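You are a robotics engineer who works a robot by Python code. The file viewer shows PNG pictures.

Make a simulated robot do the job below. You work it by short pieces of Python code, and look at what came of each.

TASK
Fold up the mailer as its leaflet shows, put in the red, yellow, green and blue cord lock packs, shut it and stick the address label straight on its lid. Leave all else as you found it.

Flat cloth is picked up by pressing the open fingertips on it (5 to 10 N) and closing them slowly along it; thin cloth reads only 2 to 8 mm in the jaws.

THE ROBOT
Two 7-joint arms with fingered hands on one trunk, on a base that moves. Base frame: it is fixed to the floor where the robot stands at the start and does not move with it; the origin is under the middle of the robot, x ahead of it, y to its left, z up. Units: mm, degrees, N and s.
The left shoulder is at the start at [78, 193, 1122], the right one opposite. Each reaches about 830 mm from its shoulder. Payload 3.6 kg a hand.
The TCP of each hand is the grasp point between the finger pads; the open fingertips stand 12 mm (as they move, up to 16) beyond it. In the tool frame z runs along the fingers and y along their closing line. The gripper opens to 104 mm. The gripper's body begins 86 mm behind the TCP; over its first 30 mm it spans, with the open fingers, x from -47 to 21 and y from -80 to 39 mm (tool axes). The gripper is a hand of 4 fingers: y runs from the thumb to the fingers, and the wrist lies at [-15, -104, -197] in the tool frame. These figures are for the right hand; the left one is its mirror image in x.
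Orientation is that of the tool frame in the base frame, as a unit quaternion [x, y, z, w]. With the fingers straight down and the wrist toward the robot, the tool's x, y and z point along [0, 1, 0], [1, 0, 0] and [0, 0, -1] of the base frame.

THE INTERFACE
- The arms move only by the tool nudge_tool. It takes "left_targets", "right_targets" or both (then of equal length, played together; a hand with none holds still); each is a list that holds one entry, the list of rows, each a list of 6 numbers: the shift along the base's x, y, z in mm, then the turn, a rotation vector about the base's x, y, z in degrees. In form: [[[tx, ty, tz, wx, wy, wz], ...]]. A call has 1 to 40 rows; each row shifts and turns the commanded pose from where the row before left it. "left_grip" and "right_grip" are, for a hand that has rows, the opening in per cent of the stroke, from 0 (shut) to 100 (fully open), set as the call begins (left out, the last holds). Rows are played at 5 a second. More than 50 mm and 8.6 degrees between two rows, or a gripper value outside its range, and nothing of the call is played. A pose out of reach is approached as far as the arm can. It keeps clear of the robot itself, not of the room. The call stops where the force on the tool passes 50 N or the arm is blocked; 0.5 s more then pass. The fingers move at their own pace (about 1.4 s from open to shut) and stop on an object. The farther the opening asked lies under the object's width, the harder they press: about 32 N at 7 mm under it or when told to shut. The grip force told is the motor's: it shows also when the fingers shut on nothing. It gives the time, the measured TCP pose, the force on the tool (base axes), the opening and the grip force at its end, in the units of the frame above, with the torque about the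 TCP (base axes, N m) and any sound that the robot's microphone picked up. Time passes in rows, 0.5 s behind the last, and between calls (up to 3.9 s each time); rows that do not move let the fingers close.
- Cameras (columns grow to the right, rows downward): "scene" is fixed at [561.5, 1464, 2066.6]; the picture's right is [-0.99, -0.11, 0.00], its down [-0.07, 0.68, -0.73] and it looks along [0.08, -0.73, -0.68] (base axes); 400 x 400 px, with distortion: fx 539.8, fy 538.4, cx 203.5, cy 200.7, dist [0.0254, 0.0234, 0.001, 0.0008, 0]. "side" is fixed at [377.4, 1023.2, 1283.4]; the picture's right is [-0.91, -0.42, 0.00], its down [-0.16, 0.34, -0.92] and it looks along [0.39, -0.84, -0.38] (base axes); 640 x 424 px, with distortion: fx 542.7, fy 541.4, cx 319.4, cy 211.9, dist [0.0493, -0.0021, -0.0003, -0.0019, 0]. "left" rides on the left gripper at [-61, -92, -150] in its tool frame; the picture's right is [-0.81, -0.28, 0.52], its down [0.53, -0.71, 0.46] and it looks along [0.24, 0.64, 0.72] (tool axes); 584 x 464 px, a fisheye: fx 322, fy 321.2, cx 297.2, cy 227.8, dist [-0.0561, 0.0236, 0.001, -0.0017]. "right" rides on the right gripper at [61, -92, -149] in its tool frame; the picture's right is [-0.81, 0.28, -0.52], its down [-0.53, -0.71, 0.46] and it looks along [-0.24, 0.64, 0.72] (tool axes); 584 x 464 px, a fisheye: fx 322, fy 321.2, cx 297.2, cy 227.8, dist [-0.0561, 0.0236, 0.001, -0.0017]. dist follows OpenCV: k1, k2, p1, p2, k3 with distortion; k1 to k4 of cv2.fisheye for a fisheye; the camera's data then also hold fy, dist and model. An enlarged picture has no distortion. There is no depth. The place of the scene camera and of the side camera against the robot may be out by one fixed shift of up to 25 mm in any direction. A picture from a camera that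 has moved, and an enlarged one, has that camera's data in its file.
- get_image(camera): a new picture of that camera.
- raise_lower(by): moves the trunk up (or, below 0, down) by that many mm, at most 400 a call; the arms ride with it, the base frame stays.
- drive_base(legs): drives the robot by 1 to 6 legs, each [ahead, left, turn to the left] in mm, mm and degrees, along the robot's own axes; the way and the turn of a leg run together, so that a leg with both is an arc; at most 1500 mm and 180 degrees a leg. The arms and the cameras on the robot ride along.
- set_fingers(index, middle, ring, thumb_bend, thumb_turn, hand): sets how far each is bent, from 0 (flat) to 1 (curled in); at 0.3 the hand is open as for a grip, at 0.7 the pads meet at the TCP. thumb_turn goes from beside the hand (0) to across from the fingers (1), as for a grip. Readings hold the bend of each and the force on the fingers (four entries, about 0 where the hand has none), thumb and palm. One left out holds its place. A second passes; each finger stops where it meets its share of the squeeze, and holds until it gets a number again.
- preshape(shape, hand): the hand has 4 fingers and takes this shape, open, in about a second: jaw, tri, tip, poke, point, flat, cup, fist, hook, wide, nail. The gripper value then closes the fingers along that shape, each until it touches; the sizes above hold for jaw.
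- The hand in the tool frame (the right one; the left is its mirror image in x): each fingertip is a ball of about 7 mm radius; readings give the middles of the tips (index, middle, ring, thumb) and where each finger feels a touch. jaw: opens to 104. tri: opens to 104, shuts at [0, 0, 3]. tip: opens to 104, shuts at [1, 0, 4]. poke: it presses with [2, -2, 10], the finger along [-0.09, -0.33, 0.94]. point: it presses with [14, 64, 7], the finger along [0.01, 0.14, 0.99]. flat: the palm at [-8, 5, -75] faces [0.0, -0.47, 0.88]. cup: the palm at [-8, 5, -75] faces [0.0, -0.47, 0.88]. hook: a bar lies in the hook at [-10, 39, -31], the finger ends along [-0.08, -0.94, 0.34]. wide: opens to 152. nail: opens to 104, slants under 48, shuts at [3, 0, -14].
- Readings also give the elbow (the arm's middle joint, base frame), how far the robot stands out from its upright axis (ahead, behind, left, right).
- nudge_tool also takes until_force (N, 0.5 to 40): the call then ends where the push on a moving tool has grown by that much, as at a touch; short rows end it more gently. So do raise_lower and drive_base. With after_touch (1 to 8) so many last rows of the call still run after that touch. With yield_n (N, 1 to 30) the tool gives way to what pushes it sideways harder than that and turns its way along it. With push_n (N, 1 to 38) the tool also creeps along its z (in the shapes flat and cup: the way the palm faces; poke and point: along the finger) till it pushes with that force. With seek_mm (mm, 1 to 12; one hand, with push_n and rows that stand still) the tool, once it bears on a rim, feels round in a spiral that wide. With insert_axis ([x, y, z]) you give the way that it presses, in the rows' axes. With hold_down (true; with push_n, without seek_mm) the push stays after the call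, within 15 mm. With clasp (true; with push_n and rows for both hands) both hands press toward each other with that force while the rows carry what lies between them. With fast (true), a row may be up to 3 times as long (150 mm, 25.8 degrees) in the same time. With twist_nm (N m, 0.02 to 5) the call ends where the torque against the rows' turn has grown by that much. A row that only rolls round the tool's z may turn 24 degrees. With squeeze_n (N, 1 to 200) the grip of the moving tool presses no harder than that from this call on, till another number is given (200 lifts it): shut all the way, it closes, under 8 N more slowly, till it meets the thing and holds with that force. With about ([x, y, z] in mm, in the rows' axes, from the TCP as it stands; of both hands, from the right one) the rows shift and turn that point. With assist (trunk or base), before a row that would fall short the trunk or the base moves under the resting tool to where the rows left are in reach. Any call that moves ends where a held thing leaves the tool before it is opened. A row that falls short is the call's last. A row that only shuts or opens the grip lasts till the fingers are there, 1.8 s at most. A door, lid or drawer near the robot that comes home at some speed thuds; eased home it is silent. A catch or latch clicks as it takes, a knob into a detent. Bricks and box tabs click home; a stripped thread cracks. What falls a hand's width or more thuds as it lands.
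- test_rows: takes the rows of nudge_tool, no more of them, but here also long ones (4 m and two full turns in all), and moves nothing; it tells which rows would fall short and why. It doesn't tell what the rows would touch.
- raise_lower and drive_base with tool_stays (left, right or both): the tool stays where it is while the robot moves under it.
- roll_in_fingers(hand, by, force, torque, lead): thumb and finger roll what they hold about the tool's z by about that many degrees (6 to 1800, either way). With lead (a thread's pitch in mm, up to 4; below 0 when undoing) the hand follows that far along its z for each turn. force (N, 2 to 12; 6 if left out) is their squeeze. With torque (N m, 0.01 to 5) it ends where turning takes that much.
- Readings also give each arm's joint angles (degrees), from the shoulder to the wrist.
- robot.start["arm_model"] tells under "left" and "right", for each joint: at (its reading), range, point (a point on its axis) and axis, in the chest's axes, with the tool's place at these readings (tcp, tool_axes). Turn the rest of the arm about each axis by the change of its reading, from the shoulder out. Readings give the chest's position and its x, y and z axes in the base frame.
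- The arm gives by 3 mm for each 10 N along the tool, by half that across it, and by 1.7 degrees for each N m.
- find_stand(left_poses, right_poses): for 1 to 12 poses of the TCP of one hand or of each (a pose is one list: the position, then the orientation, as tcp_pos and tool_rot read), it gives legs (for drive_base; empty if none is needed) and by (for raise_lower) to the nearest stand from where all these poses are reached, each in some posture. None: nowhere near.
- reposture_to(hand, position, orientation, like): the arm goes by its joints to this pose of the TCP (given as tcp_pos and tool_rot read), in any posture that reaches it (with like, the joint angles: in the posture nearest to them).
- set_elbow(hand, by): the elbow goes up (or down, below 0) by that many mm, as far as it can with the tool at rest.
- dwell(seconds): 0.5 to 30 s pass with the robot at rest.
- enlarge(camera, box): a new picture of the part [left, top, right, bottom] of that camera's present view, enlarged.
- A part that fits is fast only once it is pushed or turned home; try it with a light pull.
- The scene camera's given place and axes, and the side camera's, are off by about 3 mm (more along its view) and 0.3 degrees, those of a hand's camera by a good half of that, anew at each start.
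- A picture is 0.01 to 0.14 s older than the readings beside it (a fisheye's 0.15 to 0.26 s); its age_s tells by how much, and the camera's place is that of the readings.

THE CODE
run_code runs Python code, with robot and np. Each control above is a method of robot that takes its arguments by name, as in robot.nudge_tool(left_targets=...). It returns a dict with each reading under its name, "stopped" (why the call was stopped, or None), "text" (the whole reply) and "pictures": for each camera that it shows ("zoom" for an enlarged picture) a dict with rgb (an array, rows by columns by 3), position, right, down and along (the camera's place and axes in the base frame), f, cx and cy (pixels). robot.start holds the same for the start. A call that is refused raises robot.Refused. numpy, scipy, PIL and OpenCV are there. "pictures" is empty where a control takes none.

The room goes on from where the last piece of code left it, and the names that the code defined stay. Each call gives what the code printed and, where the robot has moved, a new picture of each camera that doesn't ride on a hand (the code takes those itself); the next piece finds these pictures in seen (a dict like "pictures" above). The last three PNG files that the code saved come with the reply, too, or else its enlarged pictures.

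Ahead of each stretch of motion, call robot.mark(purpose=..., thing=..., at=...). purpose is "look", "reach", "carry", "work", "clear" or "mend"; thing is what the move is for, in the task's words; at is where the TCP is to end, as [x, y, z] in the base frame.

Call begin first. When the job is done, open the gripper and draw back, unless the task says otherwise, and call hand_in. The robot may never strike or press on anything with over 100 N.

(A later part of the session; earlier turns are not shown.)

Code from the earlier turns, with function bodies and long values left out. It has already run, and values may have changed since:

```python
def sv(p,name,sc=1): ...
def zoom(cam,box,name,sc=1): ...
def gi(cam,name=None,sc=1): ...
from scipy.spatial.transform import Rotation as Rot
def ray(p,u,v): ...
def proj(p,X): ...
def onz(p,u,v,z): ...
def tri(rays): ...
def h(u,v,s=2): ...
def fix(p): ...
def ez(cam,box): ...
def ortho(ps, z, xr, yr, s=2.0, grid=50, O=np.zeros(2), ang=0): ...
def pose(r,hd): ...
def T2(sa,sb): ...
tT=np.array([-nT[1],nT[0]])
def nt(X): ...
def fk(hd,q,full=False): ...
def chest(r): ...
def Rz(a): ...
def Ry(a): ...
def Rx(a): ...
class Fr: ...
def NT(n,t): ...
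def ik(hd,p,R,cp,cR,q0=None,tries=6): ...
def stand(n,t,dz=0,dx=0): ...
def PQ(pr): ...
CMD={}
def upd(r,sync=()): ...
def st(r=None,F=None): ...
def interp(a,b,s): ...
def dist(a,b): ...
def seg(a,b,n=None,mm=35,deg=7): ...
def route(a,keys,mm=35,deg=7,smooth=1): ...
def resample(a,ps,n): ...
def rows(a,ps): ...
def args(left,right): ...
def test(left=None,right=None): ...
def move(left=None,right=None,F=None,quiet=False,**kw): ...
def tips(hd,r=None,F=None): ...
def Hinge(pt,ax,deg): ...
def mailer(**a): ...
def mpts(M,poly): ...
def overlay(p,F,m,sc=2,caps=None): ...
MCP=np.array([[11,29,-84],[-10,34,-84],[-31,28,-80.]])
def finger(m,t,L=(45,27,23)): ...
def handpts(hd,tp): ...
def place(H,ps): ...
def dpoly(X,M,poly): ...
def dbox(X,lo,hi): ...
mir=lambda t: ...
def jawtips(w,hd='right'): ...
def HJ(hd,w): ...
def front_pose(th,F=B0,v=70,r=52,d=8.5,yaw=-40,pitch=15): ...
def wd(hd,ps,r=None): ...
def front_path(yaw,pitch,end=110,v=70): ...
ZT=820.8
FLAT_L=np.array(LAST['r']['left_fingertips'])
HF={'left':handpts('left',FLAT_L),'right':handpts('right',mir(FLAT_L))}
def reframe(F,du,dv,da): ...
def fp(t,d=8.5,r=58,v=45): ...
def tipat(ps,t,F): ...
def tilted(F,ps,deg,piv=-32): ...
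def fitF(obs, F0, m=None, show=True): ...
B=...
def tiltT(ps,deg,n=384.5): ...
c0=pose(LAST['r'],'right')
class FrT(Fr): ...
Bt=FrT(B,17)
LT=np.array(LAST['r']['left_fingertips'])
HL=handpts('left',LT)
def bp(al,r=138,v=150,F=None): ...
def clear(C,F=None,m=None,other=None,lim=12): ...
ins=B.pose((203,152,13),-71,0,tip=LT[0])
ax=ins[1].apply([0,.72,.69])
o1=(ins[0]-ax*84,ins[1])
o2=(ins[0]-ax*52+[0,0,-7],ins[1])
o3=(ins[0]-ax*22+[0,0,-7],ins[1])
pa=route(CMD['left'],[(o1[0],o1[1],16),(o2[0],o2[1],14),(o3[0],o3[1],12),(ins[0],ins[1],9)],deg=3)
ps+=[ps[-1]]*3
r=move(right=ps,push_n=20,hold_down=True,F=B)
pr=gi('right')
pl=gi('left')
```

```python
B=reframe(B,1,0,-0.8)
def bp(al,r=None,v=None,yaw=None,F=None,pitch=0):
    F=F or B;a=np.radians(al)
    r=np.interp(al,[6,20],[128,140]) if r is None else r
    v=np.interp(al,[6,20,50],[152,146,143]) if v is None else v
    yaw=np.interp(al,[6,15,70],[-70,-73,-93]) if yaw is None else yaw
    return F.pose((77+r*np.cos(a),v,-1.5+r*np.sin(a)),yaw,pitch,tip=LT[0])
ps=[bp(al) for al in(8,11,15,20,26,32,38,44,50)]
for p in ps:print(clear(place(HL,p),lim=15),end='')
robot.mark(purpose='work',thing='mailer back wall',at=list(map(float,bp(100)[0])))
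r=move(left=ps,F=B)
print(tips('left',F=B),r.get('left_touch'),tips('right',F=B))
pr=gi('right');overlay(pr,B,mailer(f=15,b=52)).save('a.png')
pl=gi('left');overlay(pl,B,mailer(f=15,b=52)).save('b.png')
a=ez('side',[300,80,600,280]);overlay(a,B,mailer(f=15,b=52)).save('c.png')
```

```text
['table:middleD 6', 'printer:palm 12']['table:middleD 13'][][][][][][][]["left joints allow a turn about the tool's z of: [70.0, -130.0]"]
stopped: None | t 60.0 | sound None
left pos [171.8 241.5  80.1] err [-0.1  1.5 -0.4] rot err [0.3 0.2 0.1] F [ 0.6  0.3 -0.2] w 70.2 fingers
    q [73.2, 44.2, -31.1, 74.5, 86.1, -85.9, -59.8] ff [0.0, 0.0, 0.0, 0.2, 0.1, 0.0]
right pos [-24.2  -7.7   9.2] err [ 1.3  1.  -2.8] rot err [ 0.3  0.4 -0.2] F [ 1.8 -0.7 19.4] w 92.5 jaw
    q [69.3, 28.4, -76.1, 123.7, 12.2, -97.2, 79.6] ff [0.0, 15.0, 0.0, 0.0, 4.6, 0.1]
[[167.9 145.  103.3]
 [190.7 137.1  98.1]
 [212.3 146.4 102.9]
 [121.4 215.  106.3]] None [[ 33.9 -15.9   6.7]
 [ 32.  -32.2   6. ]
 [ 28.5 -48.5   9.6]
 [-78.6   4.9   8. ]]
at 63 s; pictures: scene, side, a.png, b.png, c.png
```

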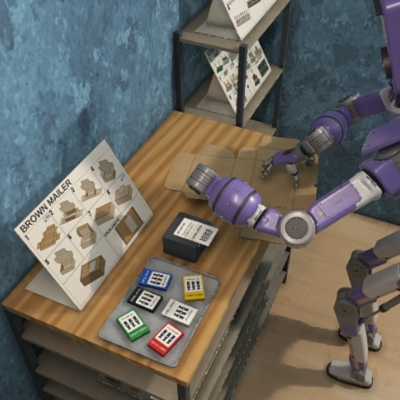

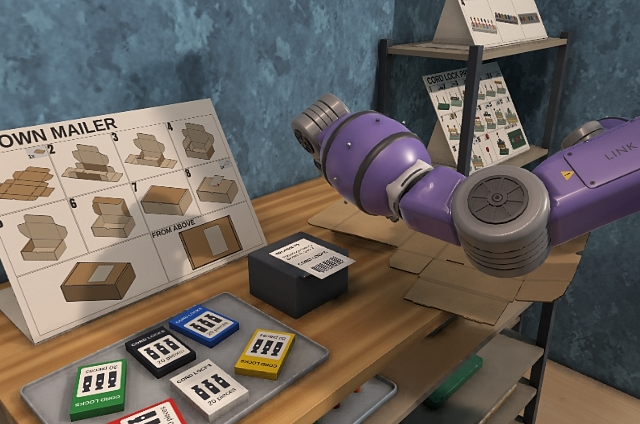

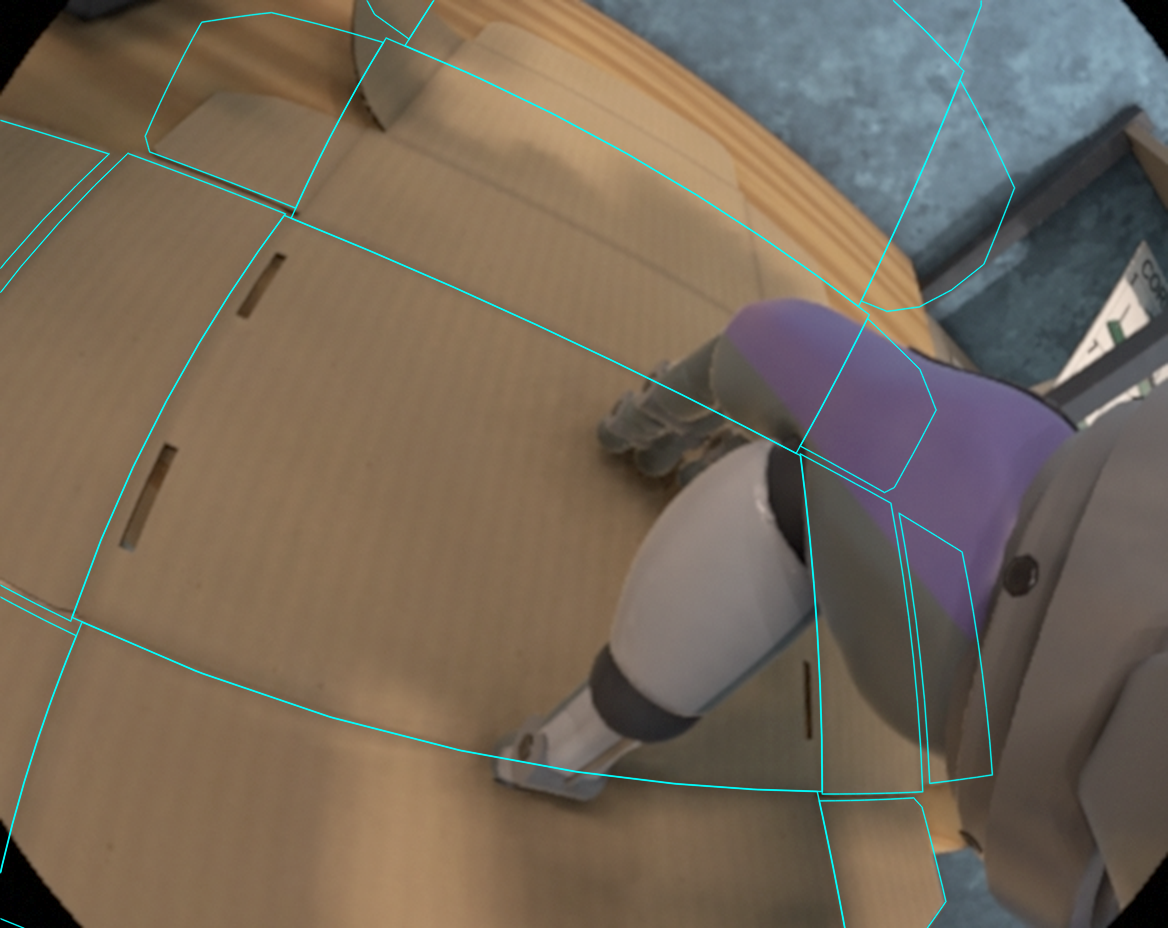

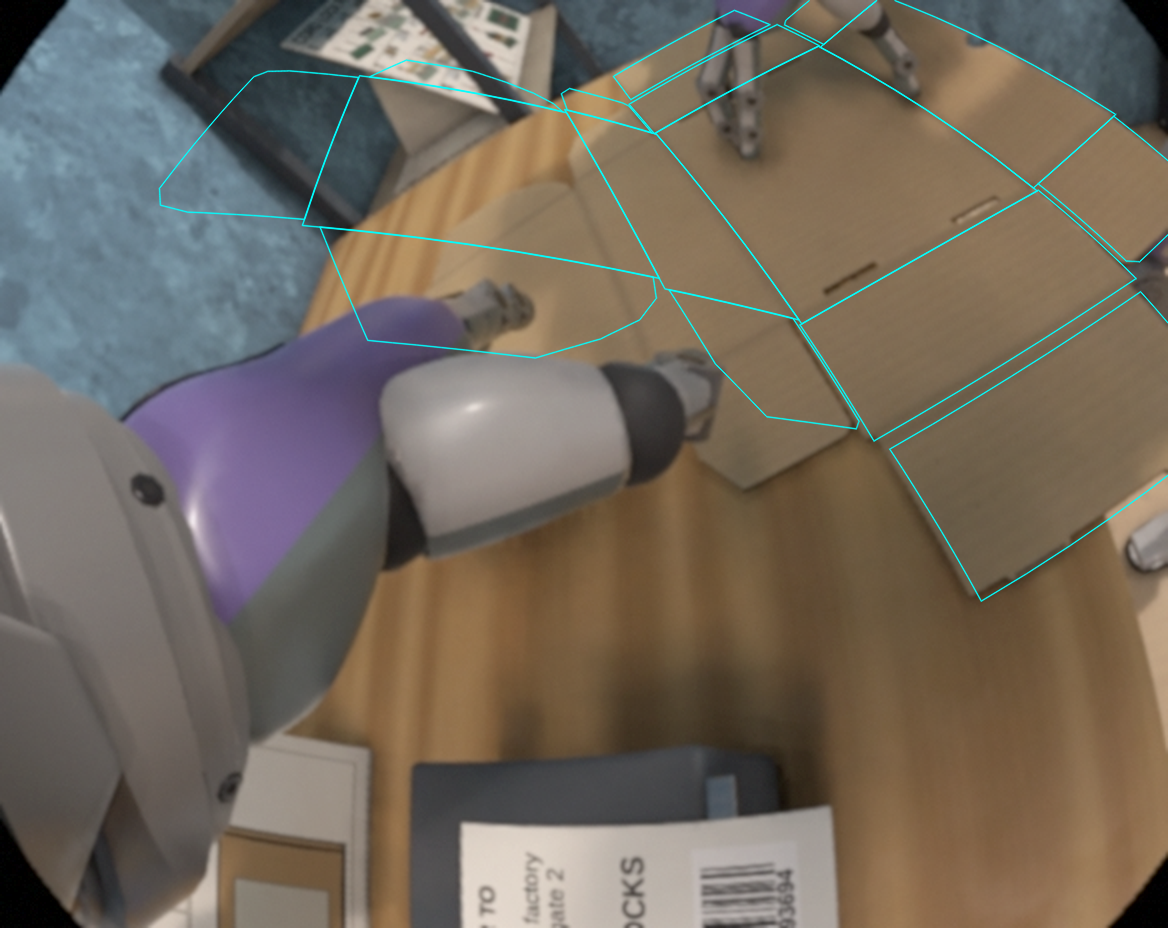

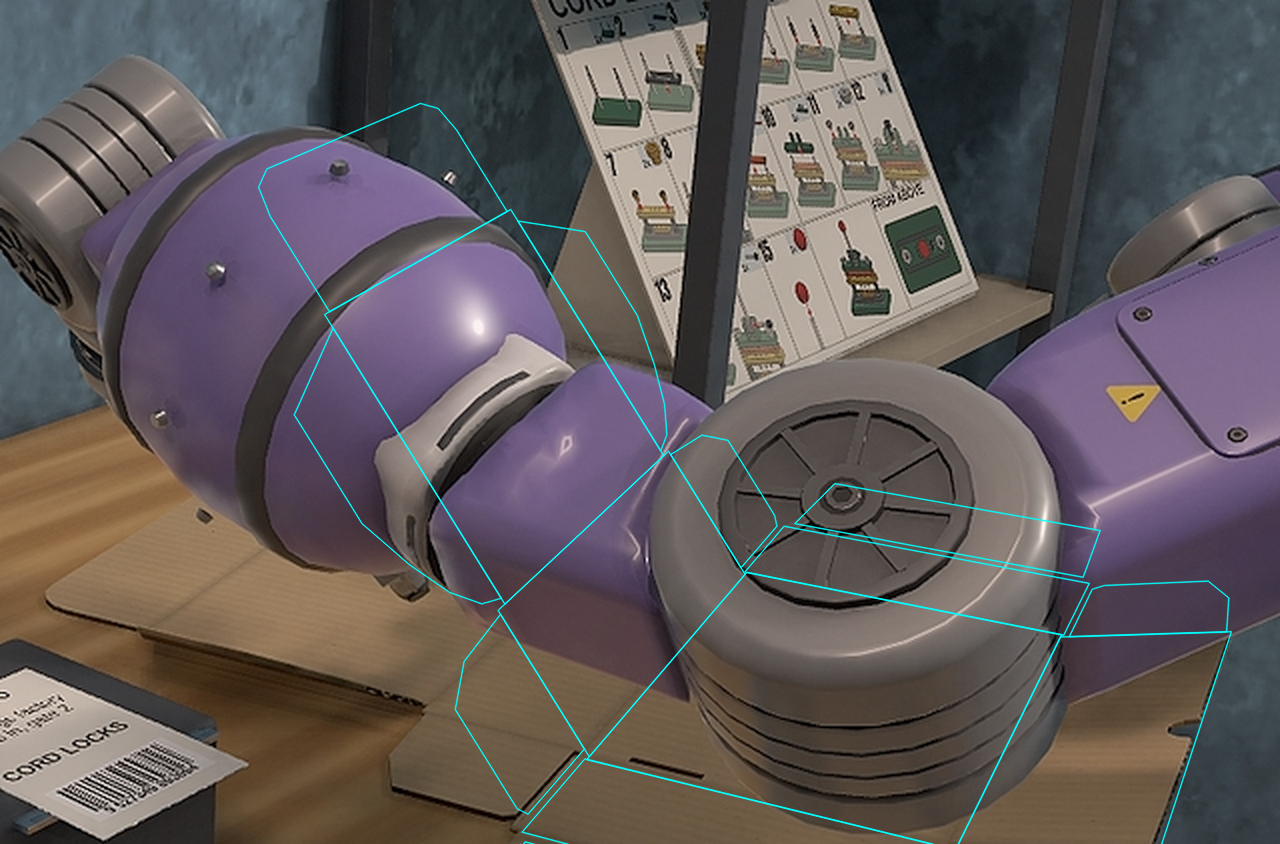

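```python
B=reframe(B,0,0,0.4)
overlay(pr,B,mailer(f=15,dL=45)).save('a.png')
Bt=FrT(B,17)
ins=B.pose((200,84,14),-76,0,tip=LT[0]);ax=ins[1].apply([0,.72,.69])
print(tipat(CMD['left'],LT[0],B))
o1=B.pose((180,200,105),-76,0,tip=LT[0]);o2=B.pose((186,182,62),-76,0,tip=LT[0]);o3=B.pose((194,135,26),-76,0,tip=LT[0])
pa=route(CMD['left'],[(o1[0],o1[1],20),(o2[0],o2[1],18),(o3[0],o3[1],18),(ins[0],ins[1],14)],deg=3)
for p in pa:print(tipat(p,LT[0],B),clear(place(HL,p),Bt,mailer(f=15,b=-3,dL=45),lim=15))
def bp(al,F=None,pitch=0):
    F=F or B;a=np.radians(al)
    r=np.interp(al,[7,40,100],[124,124,115]);v=np.interp(al,[7,30,60],[84,80,80]);yaw=np.interp(al,[7,15,70],[-76,-78,-100])
    return F.pose((77+r*np.cos(a),v,-1.5+r*np.sin(a)),yaw,pitch,tip=LT[0])
for al in(7,15,30,45,60,75,90,100,120,140):
    C=place(HL,bp(al));Xb=B.inv(C[0])
    for th in np.arange(al,al+30,.5):
        m=mailer(b=th);d=min((dpoly(Xb,*m[k])-C[1]).min() for k in('lid','back'))
        if d>0:break
    for fl in range(120,0,-5):
        m=mailer(b=th,dL=fl)
        if (dpoly(Xb,*m['dL'])-C[1]).min()<0:break
    print(al,th,'flap',fl+5,clear(C,B,mailer(b=th,dL=fl+5),lim=10),wd('left',[bp(al)]))
```

```text
[168.  141.8 105.7]
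[171.  156.1 105.6] ['dL:ringD -8']
[174.  170.5 105.4] ['dL:middleD -4']
[177.  185.2 105.2] ['dL:middleD 10']
[179.8 194.8 101.5] []
[182.  194.   90.7] []
[184.  188.   76.3] []
[186.  180.6  63.3] []
[188.  170.3  53. ] []
[190.  158.5  44. ] []
[192.  146.8  35. ] ['ebL:thumbD 7', 'dL:indexP 13']
[193.9 134.8  27.5] ['ebL:thumbD 1', 'dL:indexP 11']
[195.5 122.3  23. ] ['table:middleD 13', 'lid:indexM 12', 'ebL:thumbD 2', 'dL:indexP 6']
[197.  109.5  20. ] ['table:middleD 10', 'lid:indexM 4', 'ebL:thumbD 1', 'dL:indexP 0']
[198.5  96.8  17. ] ['table:middleD 7', 'lid:indexM -4', 'ebL:thumbD 1', 'dL:indexP -6']
[200.  84.  14.] ['table:middleD 4', 'lid:indexP -9', 'ebL:thumbD 2', 'dL:indexP -10']
7 31.5 flap 35 ['table:middleD 3', 'lid:indexP 0', 'ebL:thumbD 4', 'dL:indexP 0'] [528]
15 38.5 flap 30 ['lid:indexP 1', 'ebL:thumbD 3', 'dL:palm 0'] [526]
30 49.5 flap 30 ['lid:indexP 0', 'ebL:thumbD 8', 'dL:indexP 0'] [526]
45 60.0 flap 20 ['lid:indexP 0', 'dL:indexP 0'] [521]
60 70.5 flap 25 ['lid:indexP 1', 'dL:indexP 1'] [512]
75 81.0 flap 30 ['lid:indexP 1', 'dL:indexP 2'] [494]
90 94.5 flap 35 ['lid:indexD 1', 'dL:thumbD 4'] [463]
100 104.5 flap 30 ['lid:indexD 1', 'dL:thumbD 0'] [444]
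120 124.5 flap 30 ['lid:indexD 1', 'dL:thumbD 4'] [410]
140 144.5 flap 20 ['lid:indexD 1', 'dL:thumbD 2'] [388]
at 63 s; pictures: a.png
```

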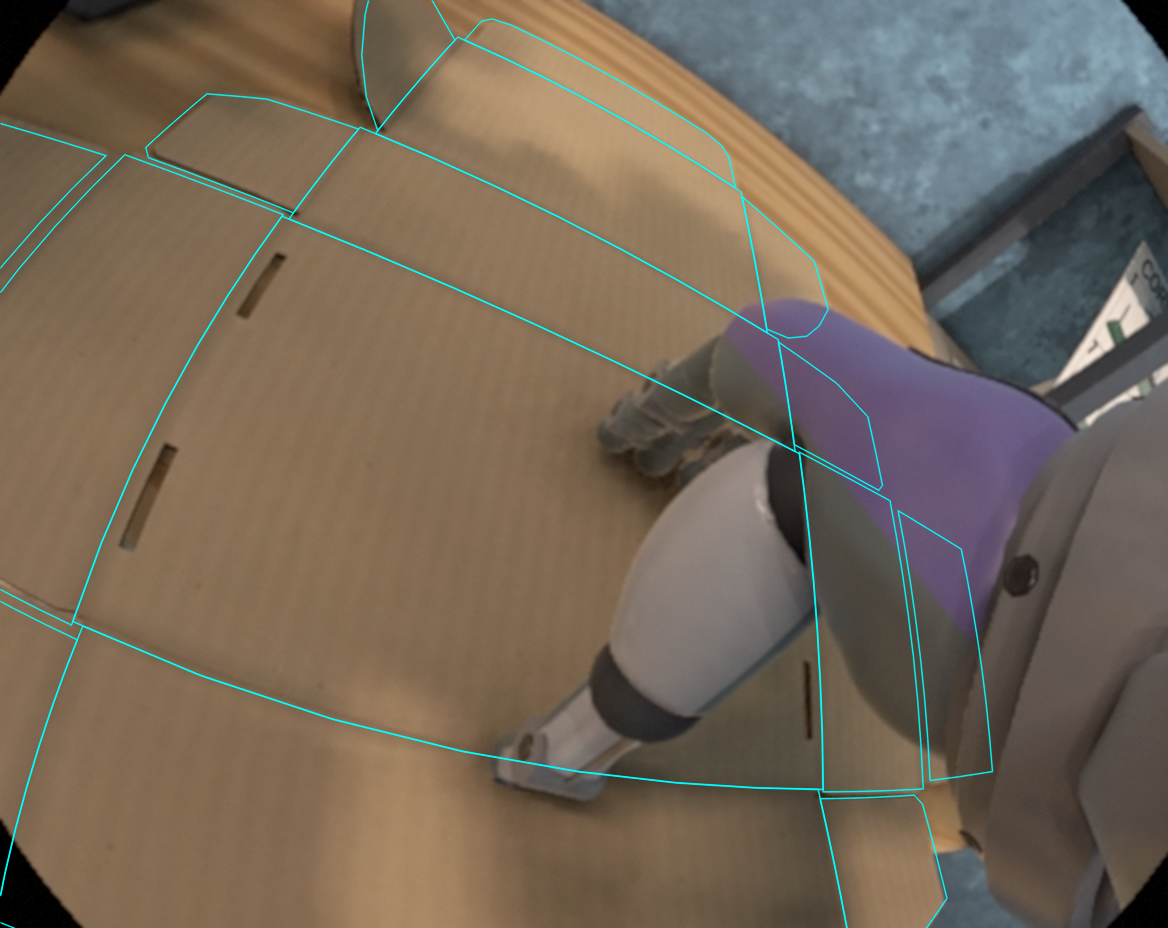

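```python
FL_=np.array([89.,97.,90.])
def handpts(hd,tp):
    s=1 if hd=='right' else -1;tp=np.array(tp,float)*[s,1,1];P=[];Rr=[];N=[]
    def cap(a,b,r0,r1,n,name):
        for k in np.linspace(0,1,n):P.append(np.array(a)*(1-k)+np.array(b)*k);Rr.append(r0+(r1-r0)*k);N.append(name)
    for i,nm in enumerate(('index','middle','ring')):
        j=finger(MCP[i],tp[i],np.array([45,27,21])/93*FL_[i]);cap(j[0],j[1],9,8.5,7,nm+'P');cap(j[1],j[2],8.5,8,5,nm+'M');cap(j[2],j[3],7.5,7,5,nm+'D')
        cap(MCP[i]+[0,-5,-3],[MCP[i][0]*.8-3,-42,-120],13,18,7,'palm')
    c=np.array([4,-32,-102.]);mid=c+(tp[3]-c)*.5
    cap(c,mid,17,13,6,'thumbP');cap(mid,tp[3],10,8,8,'thumbD')
    cap([-15,-62,-142],[-15,-70,-152],41,41,2,'flange');cap([-15,-104,-197],[-15,-104,-197],55,55,1,'wrist');cap([61,-95,-157],[61,-95,-157],22,22,1,'cam')
    return np.array(P)*[s,1,1],np.array(Rr),N
HL=handpts('left',LT);HF={'left':handpts('left',FLAT_L),'right':handpts('right',mir(FLAT_L))}
ins=B.pose((207,86,14),-78,0,tip=LT[0])
o1=B.pose((186,203,95),-74,0,tip=LT[0]);o2=B.pose((192,184,62),-74,0,tip=LT[0]);o3=B.pose((201,137,24),-77,0,tip=LT[0])
robot.mark(purpose='mend',thing='mailer back wall',at=list(map(float,ins[0])))
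r=move(left=route(CMD['left'],[o1],mm=22),F=B,quiet=True)
c0=pose(r,'right');c0=(c0[0],Rot.from_rotvec(np.r_[-tT,0]*np.radians(1))*c0[1]);CMD['right']=pose(r,'right')
r=move(right=[tiltT(c0,d) for d in(-.5,0,1.5,4,7,10,13,15.5,17)],push_n=9,F=B)
pa=route(CMD['left'],[(o2[0],o2[1],18),(o3[0],o3[1],18),(ins[0],ins[1],14)],deg=3)
for p in pa:print(tipat(p,LT[0],B),clear(place(HL,p),Bt,mailer(f=15,b=-3,dL=38),lim=15))
pr=gi('right');overlay(pr,Bt,mailer(f=15,b=-3,dL=38)).save('a.png')
pl=gi('left');overlay(pl,Bt,mailer(f=15,b=-3,dL=38)).save('b.png')
```

```text
["right joints allow a turn about the tool's z of: [70.0, -100.0]"]
stopped: None | t 67.3 | sound None
left pos [171.8 298.8  69.9] err [ 0.6 -0.3  0.1] rot err [-0.1  0.1  0.2] F [ 0.6 -0.4  0. ] w 69.7 fingers
    q [65.4, 52.5, -27.4, 78.2, 88.2, -78.3, -54.5] ff [0.1, 0.0, 0.1, 0.1, 0.0, 0.0]
right pos [-31.5  -6.3  17.4] err [0. 0. 0.] rot err [0. 0. 0.] F [-0.3 -1.  10.9] w 93.3 jaw
    q [65.4, 29.8, -84.7, 128.9, -11.1, -97.8, 83.9] ff [0.1, 1.9, 0.0, 0.0, 8.9, 0.1]
[188.  196.7  84. ] []
[190.  190.3  73. ] []
[192.1 182.6  62.4] []
[194.3 172.2  52.5] []
[196.5 160.5  43. ] []
[198.8 148.7  33.5] ['ebL:thumbD 12']
[200.8 136.7  25.8] ['ebL:thumbD 10']
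[202.5 124.2  21.5] ['table:middleD 11', 'ebL:thumbD 10']
[204.  111.5  19. ] ['table:middleD 9', 'ebL:thumbD 10', 'dL:palm 8']
[205.5  98.7  16.5] ['table:middleD 6', 'lid:indexM 12', 'ebL:thumbD 9', 'dL:palm 0']
[207.  86.  14.] ['table:middleD 4', 'lid:indexP 6', 'ebL:thumbD 11', 'dL:palm -5']
at 69 s; pictures: scene, side, a.png, b.png
```

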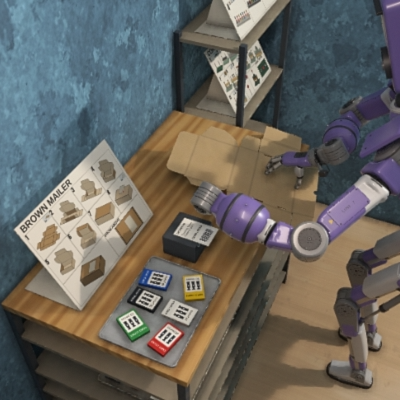

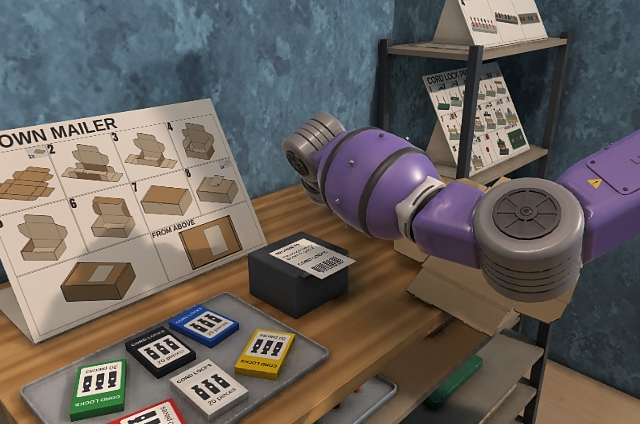

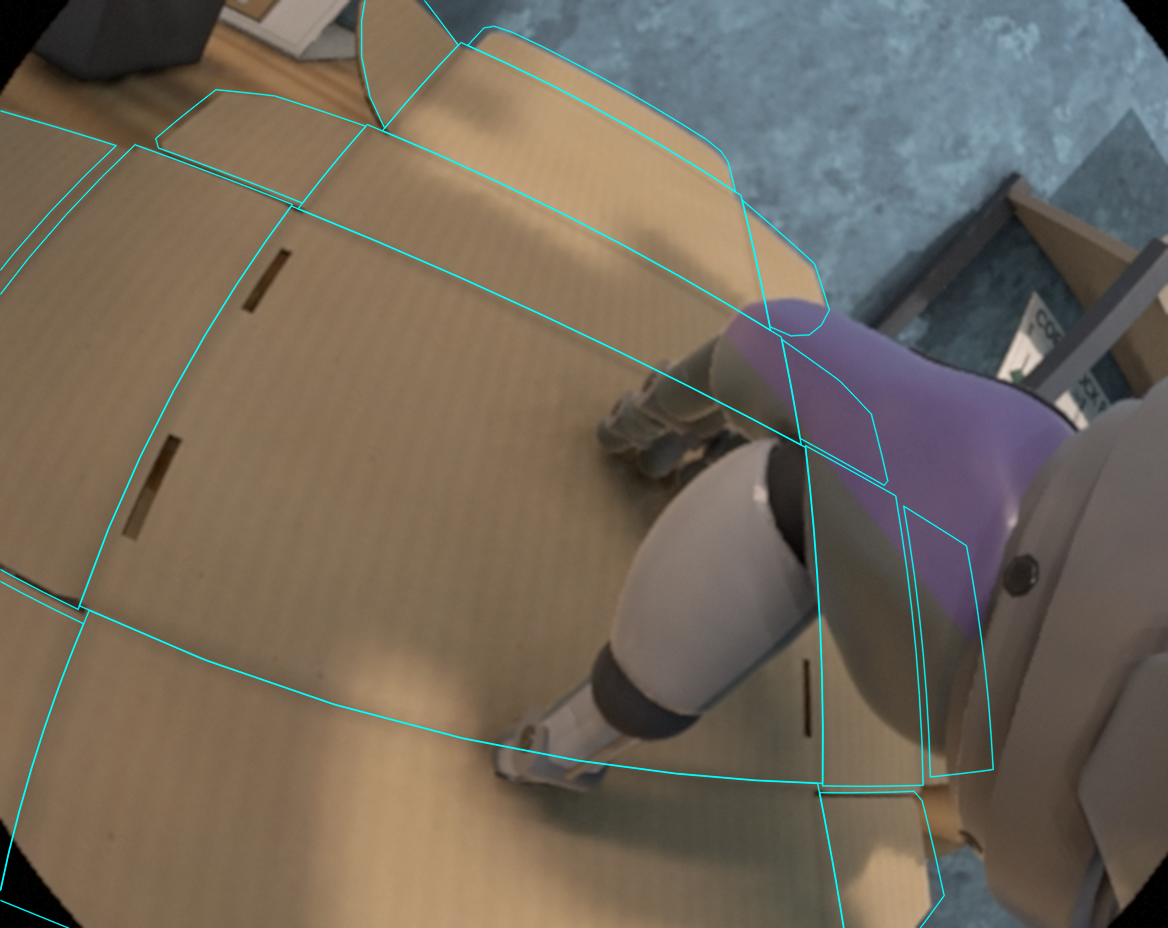

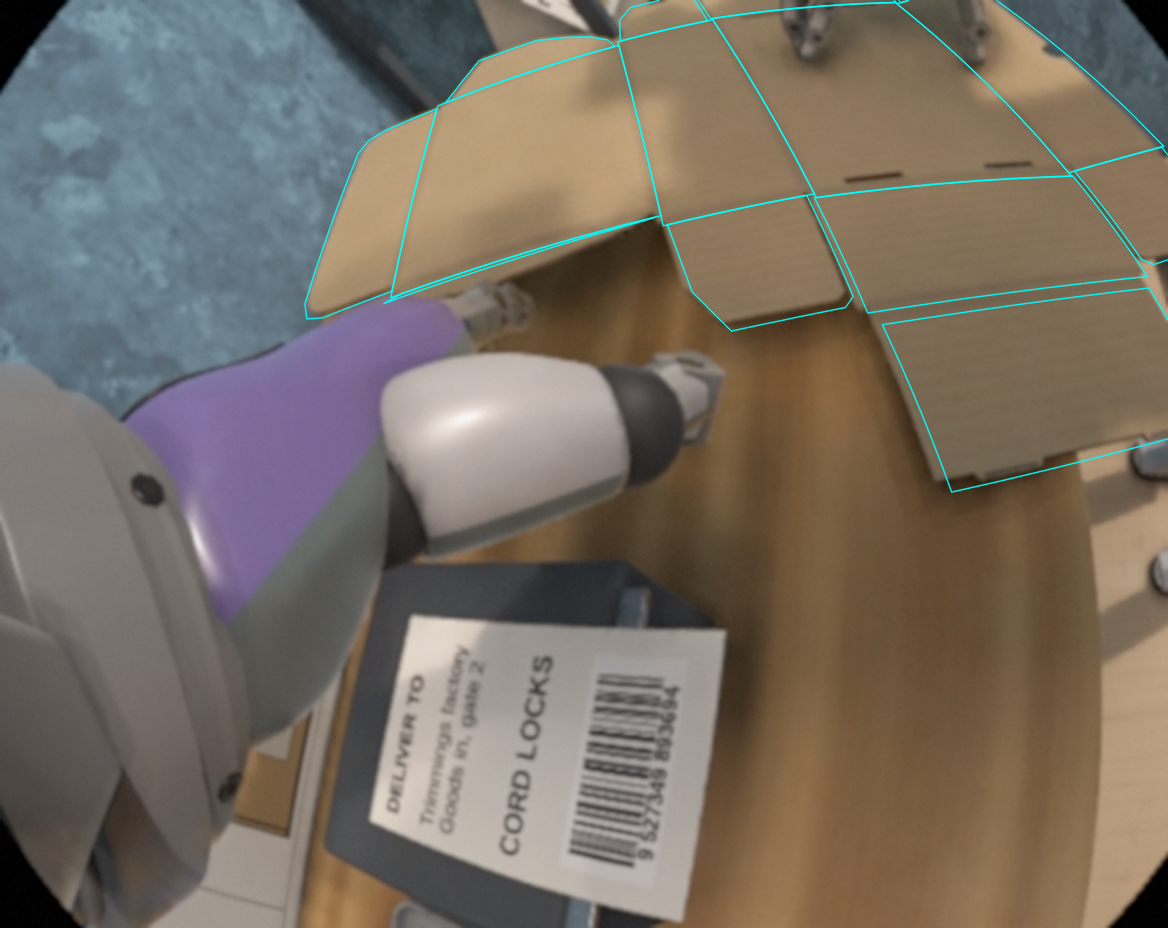

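```python
ins=B.pose((207,82,15),-78,0,tip=LT[0])
pa=route(CMD['left'],[(o2[0],o2[1],18),(o3[0],o3[1],18),(ins[0],ins[1],14)],deg=3)
r=move(left=pa,F=B,quiet=True);print(r['stopped'],r['left_contact_force'],tips('left',F=B))
CMD['right']=tiltT(c0,17)
ps=[tiltT(c0,d) for d in(16.5,15,13,11,9,7,5,3,1,-1)];ps+=[ps[-1]]*3
robot.mark(purpose='work',thing='mailer back wall',at=list(map(float,c0[0])))
r=move(right=ps,push_n=25,hold_down=True,F=B)
print(tips('left',F=B),r.get('left_touch'),tips('right',F=B))
pr=gi('right');overlay(pr,B,mailer(f=15,b=18,dL=38)).save('a.png')
pl=gi('left');overlay(pl,B,mailer(f=15,b=18,dL=38)).save('b.png')
```

```text
None [0.1, 0.2, -0.8] [[209.1  84.   12.8]
 [232.8  79.3   7.7]
 [252.9  91.6  12.4]
 [154.3 147.   15.5]]
["right joints allow a turn about the tool's z of: [80.0, -250.0]"]
stopped: None | t 77.5 | sound None
left pos [198.5 180.7 -10.6] err [-0.2  1.9 -0.4] rot err [0.1 0.2 0.5] F [1.9 1.8 0.4] w 72.4 fingers
    q [71.1, 33.1, -35.7, 62.7, 77.6, -71.3, -58.4] ff [1.9, 0.0, 0.1, 0.0, 1.5, 0.2]
right pos [-23.4  -8.6  11.3] err [0. 0. 0.] rot err [0. 0. 0.] F [-9.2 -1.1 25.6] w 92.8 jaw
    q [67.9, 28.2, -75.0, 123.7, 11.1, -97.2, 78.0] ff [0.1, 22.4, 0.1, 0.0, 3.3, 0.0]
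[[208.3  85.4  11.8]
 [232.   80.    7.8]
 [252.   92.3  12.6]
 [149.4 148.7  17.5]] [[-14.9, 69.3, -57.6], None, None, [-60.4, 4.4, -38.2]] [[ 34.7 -16.8   9.2]
 [ 30.2 -32.4   8.6]
 [ 29.2 -49.3  12.3]
 [-78.1   6.    8.6]]
at 79 s; pictures: scene, side, a.png, b.png
```

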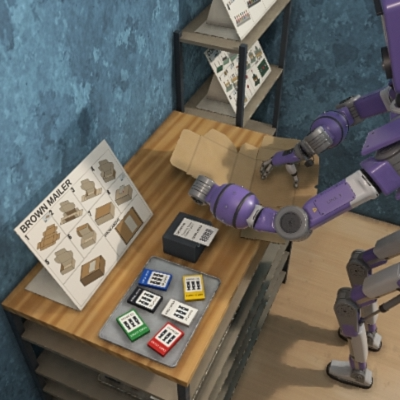

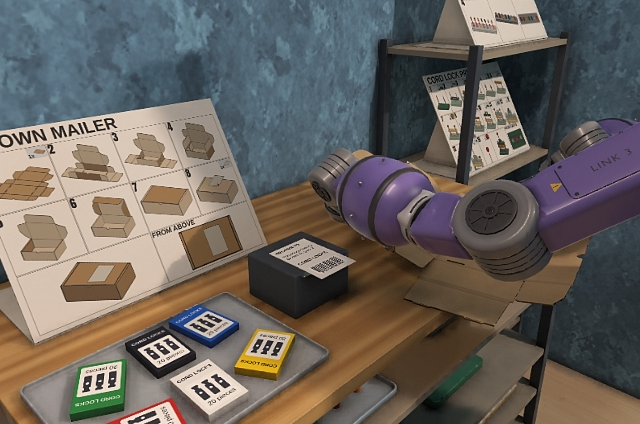

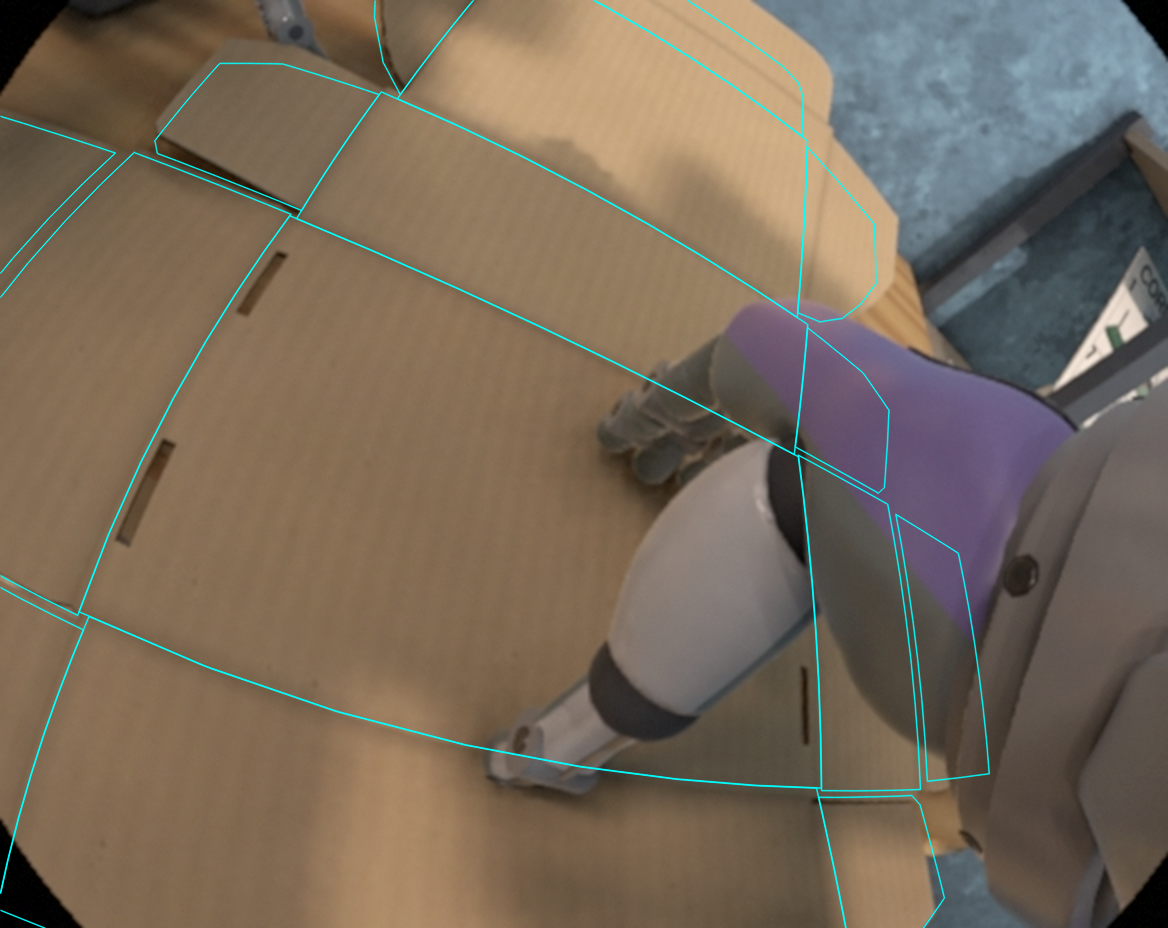

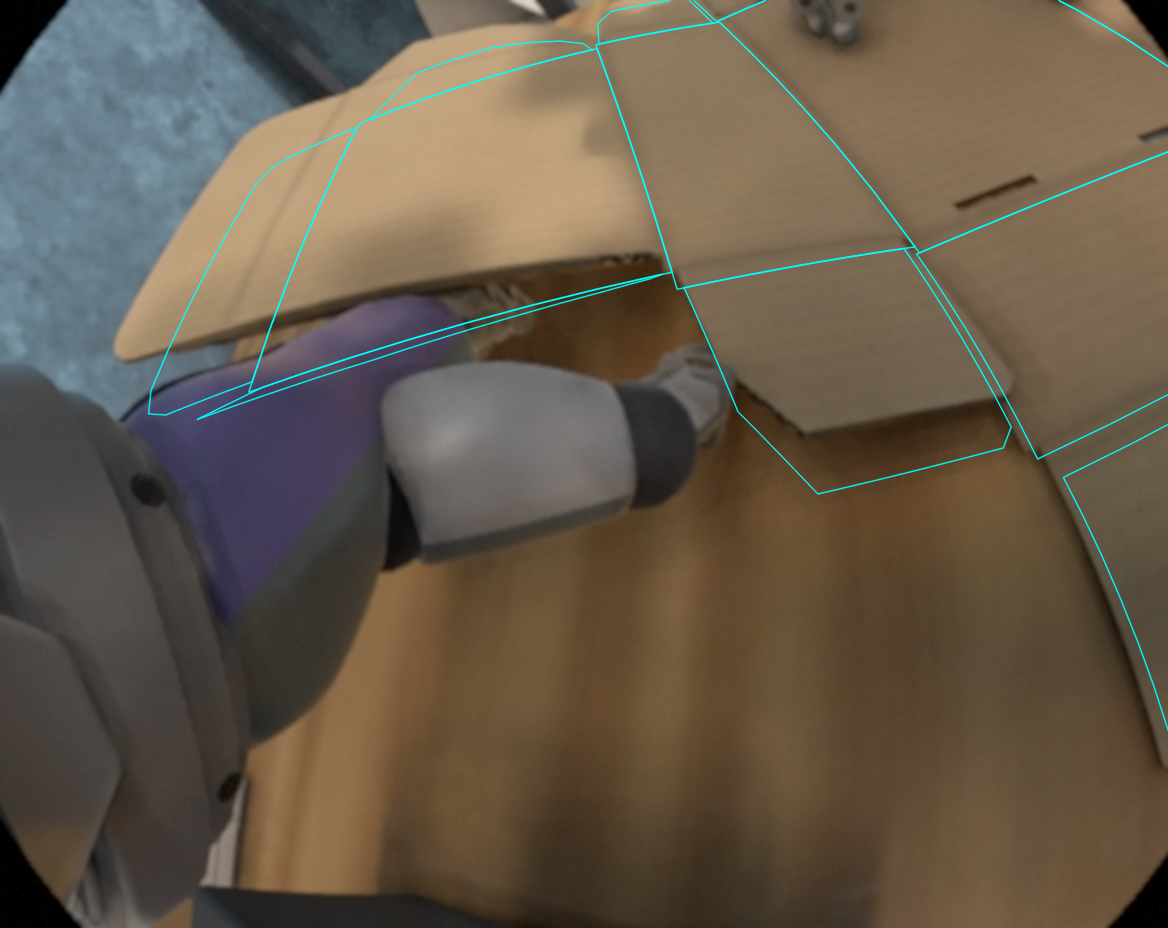

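```python
B=reframe(B,0.5,-0.5,-0.7)
def bp(al,F=None,pitch=0,r=None):
    F=F or B;a=np.radians(al)
    r=np.interp(al,[7,30,100],[131,126,112]) if r is None else r
    v=np.interp(al,[7,30,60],[82,78,78]);yaw=np.interp(al,[7,15,70],[-78,-81,-100])
    return F.pose((77+r*np.cos(a),v,-1.5+r*np.sin(a)),yaw,pitch,tip=LT[0])
ps=[bp(al) for al in(10,14,19,25,31,37,43,48)]
robot.mark(purpose='work',thing='mailer back wall',at=list(map(float,bp(100)[0])))
r=move(left=ps,F=B)
print(tips('left',F=B),r.get('left_touch'),tips('right',F=B))
m=mailer(f=15,b=52,lid=8,dL=38)
pr=gi('right');overlay(pr,B,m).save('a.png')
pl=gi('left');overlay(pl,B,m).save('b.png')
c=ez('scene',[180,100,340,260]);overlay(c,B,m,2.5).save('c.png')
```

```text
["left joints allow a turn about the tool's z of: [30.0, -190.0]", 'stopped in row 5 (left hand): the held thing left the tool; the commanded pose is now the measured one']
stopped: stopped in row 5 (left hand): the held thing left the tool; the commanded pose is now the measured one | t 81.4 | sound None
left pos [198.1 179.6  13.3] err [0. 0. 0.] rot err [0. 0. 0.] F [ 0.4  1.9 -2.1] w 69.9 fingers
    q [74.5, 32.5, -35.9, 61.6, 79.1, -76.6, -62.3] ff [2.4, 0.0, 0.0, 0.0, 0.0, 0.6]
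right pos [-17.4  -8.    7.9] err [ 6.4 -0.3 -3.4] rot err [ 0.3 -0.4  0.2] F [ 7.4 -0.7 23.5] w 94.2 jaw
    q [68.0, 28.2, -74.9, 122.9, 10.9, -96.1, 77.6] ff [0.1, 18.5, 0.0, 0.0, 4.8, 0.1]
[[199.7  82.8  37.1]
 [222.5  76.3  31.6]
 [243.6  86.8  36.4]
 [145.8 148.5  42.9]] [[-15.8, 66.3, -59.7], None, None, None] [[ 40.8 -15.4   6.1]
 [ 39.5 -31.5   6.1]
 [ 35.8 -47.9   9. ]
 [-74.2   5.1   5.3]]
at 85 s; pictures: scene, side, a.png, b.png, c.png
```

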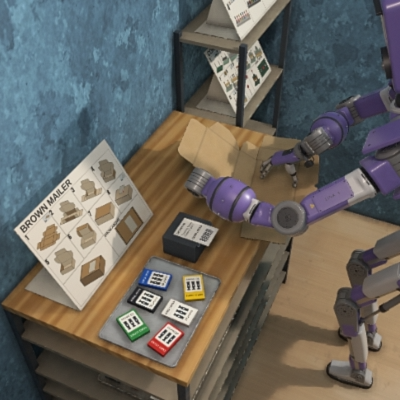

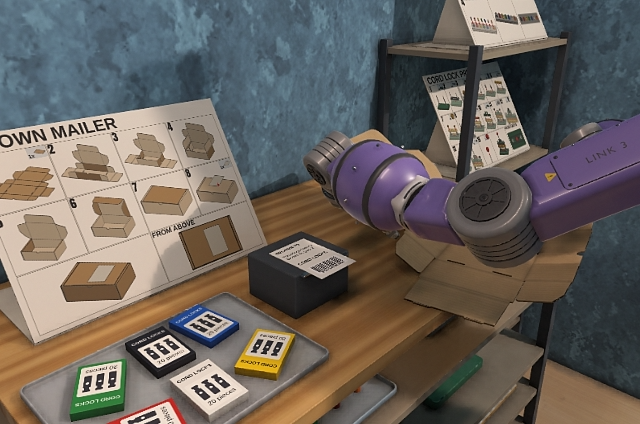

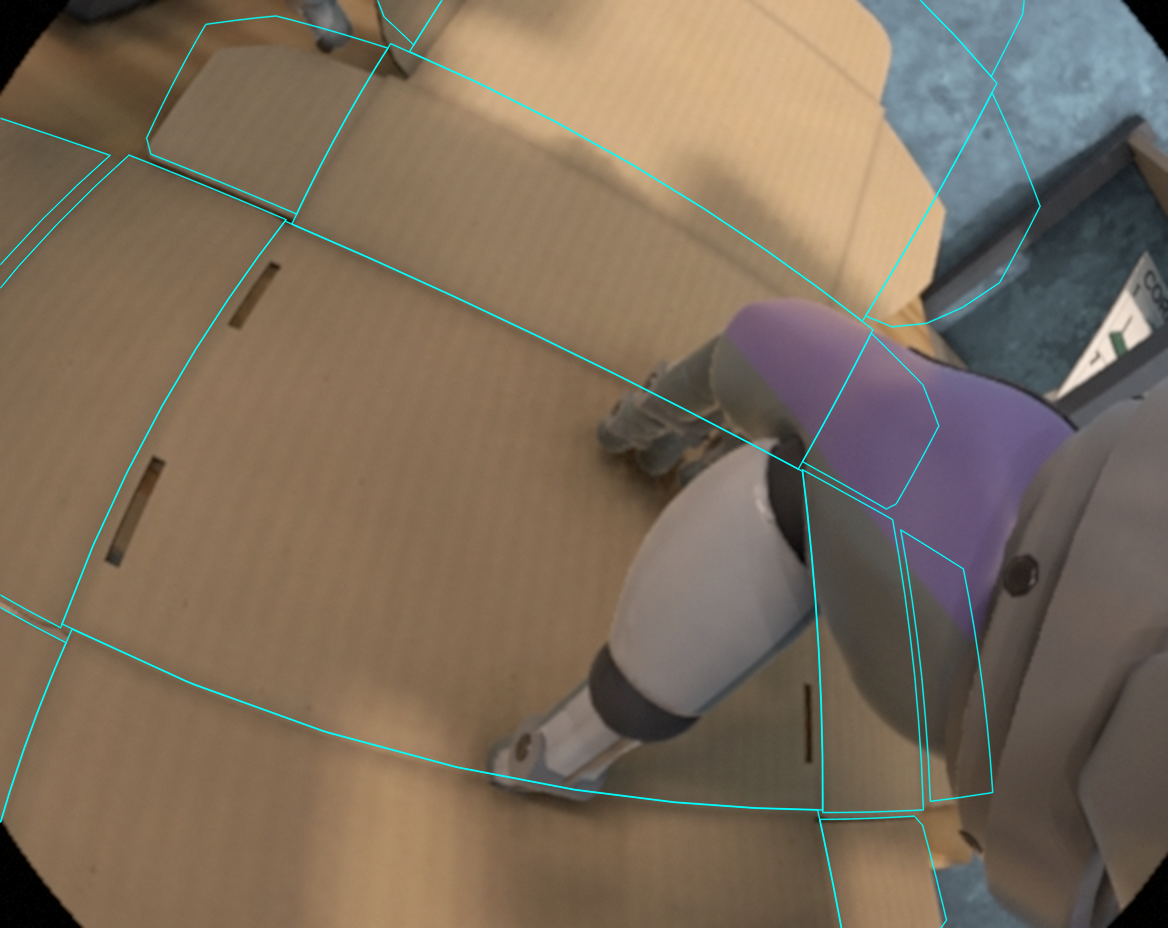

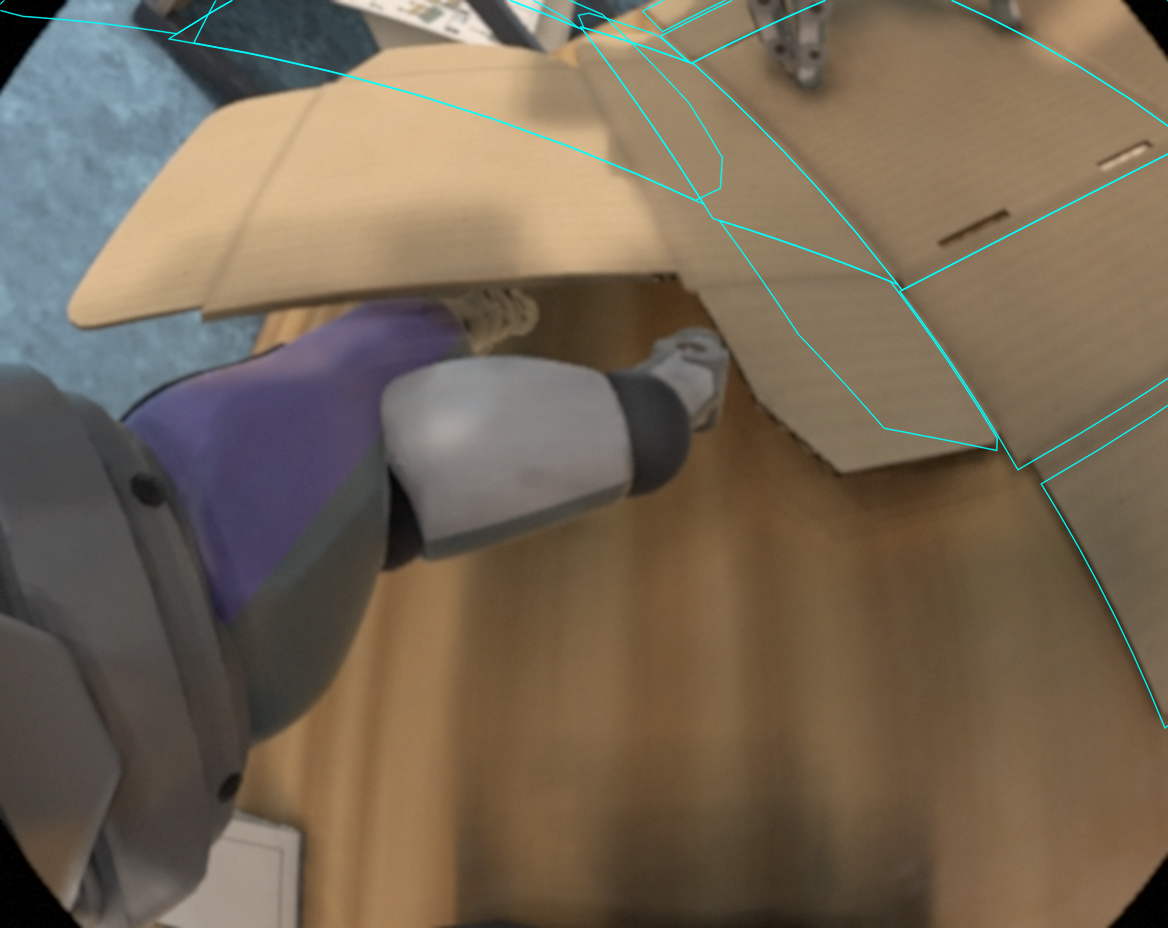

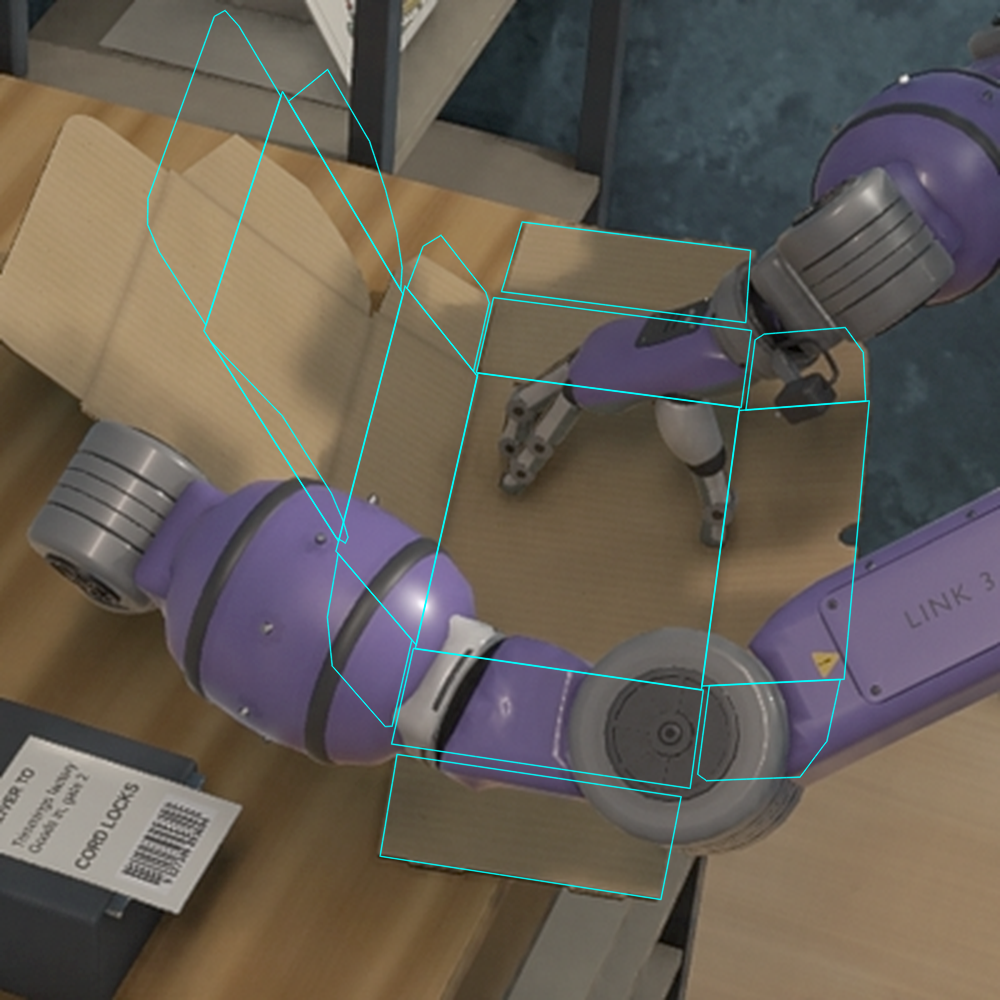

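```python
ps=[bp(al) for al in(22,27,33,39,45,51,57)]
r=move(left=ps,F=B)
print(tips('left',F=B),r.get('left_touch'),tips('right',F=B))
m=mailer(f=15,b=58,lid=8,dL=38)
pr=gi('right');overlay(pr,B,m).save('a.png')
c=ez('scene',[180,80,360,260]);overlay(c,B,m,2.5).save('c.png')
```

```text
["left joints allow a turn about the tool's z of: [30.0, -190.0]", 'stopped in row 3 (left hand): the held thing left the tool; the commanded pose is now the measured one']
stopped: stopped in row 3 (left hand): the held thing left the tool; the commanded pose is now the measured one | t 87.5 | sound None
left pos [194.3 177.   21.1] err [0. 0. 0.] rot err [0. 0. 0.] F [ 0.8  1.5 -1.5] w 70.6 fingers
    q [74.9, 32.8, -35.8, 63.0, 79.4, -78.1, -62.0] ff [2.0, 0.0, 0.0, 0.1, 0.0, 0.7]
right pos [-18.5  -8.9   9.2] err [ 5.2 -1.  -2.1] rot err [ 0.  -1.   0.3] F [ 5.2 -0.8 23.9] w 92.0 jaw
    q [67.9, 28.3, -75.2, 123.2, 10.2, -96.1, 77.8] ff [0.0, 22.0, 0.0, 0.0, 1.9, 0.0]
[[193.4  80.2  44.9]
 [216.   73.1  39.4]
 [237.3  83.1  44.1]
 [140.9 148.1  51.5]] [[-15.9, 64.1, -60.0], None, None, None] [[ 39.7 -16.1   8. ]
 [ 37.3 -32.1   5.9]
 [ 34.7 -48.7  11. ]
 [-72.9   2.8   6.1]]
at 89 s; pictures: scene, side, a.png, c.png
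```

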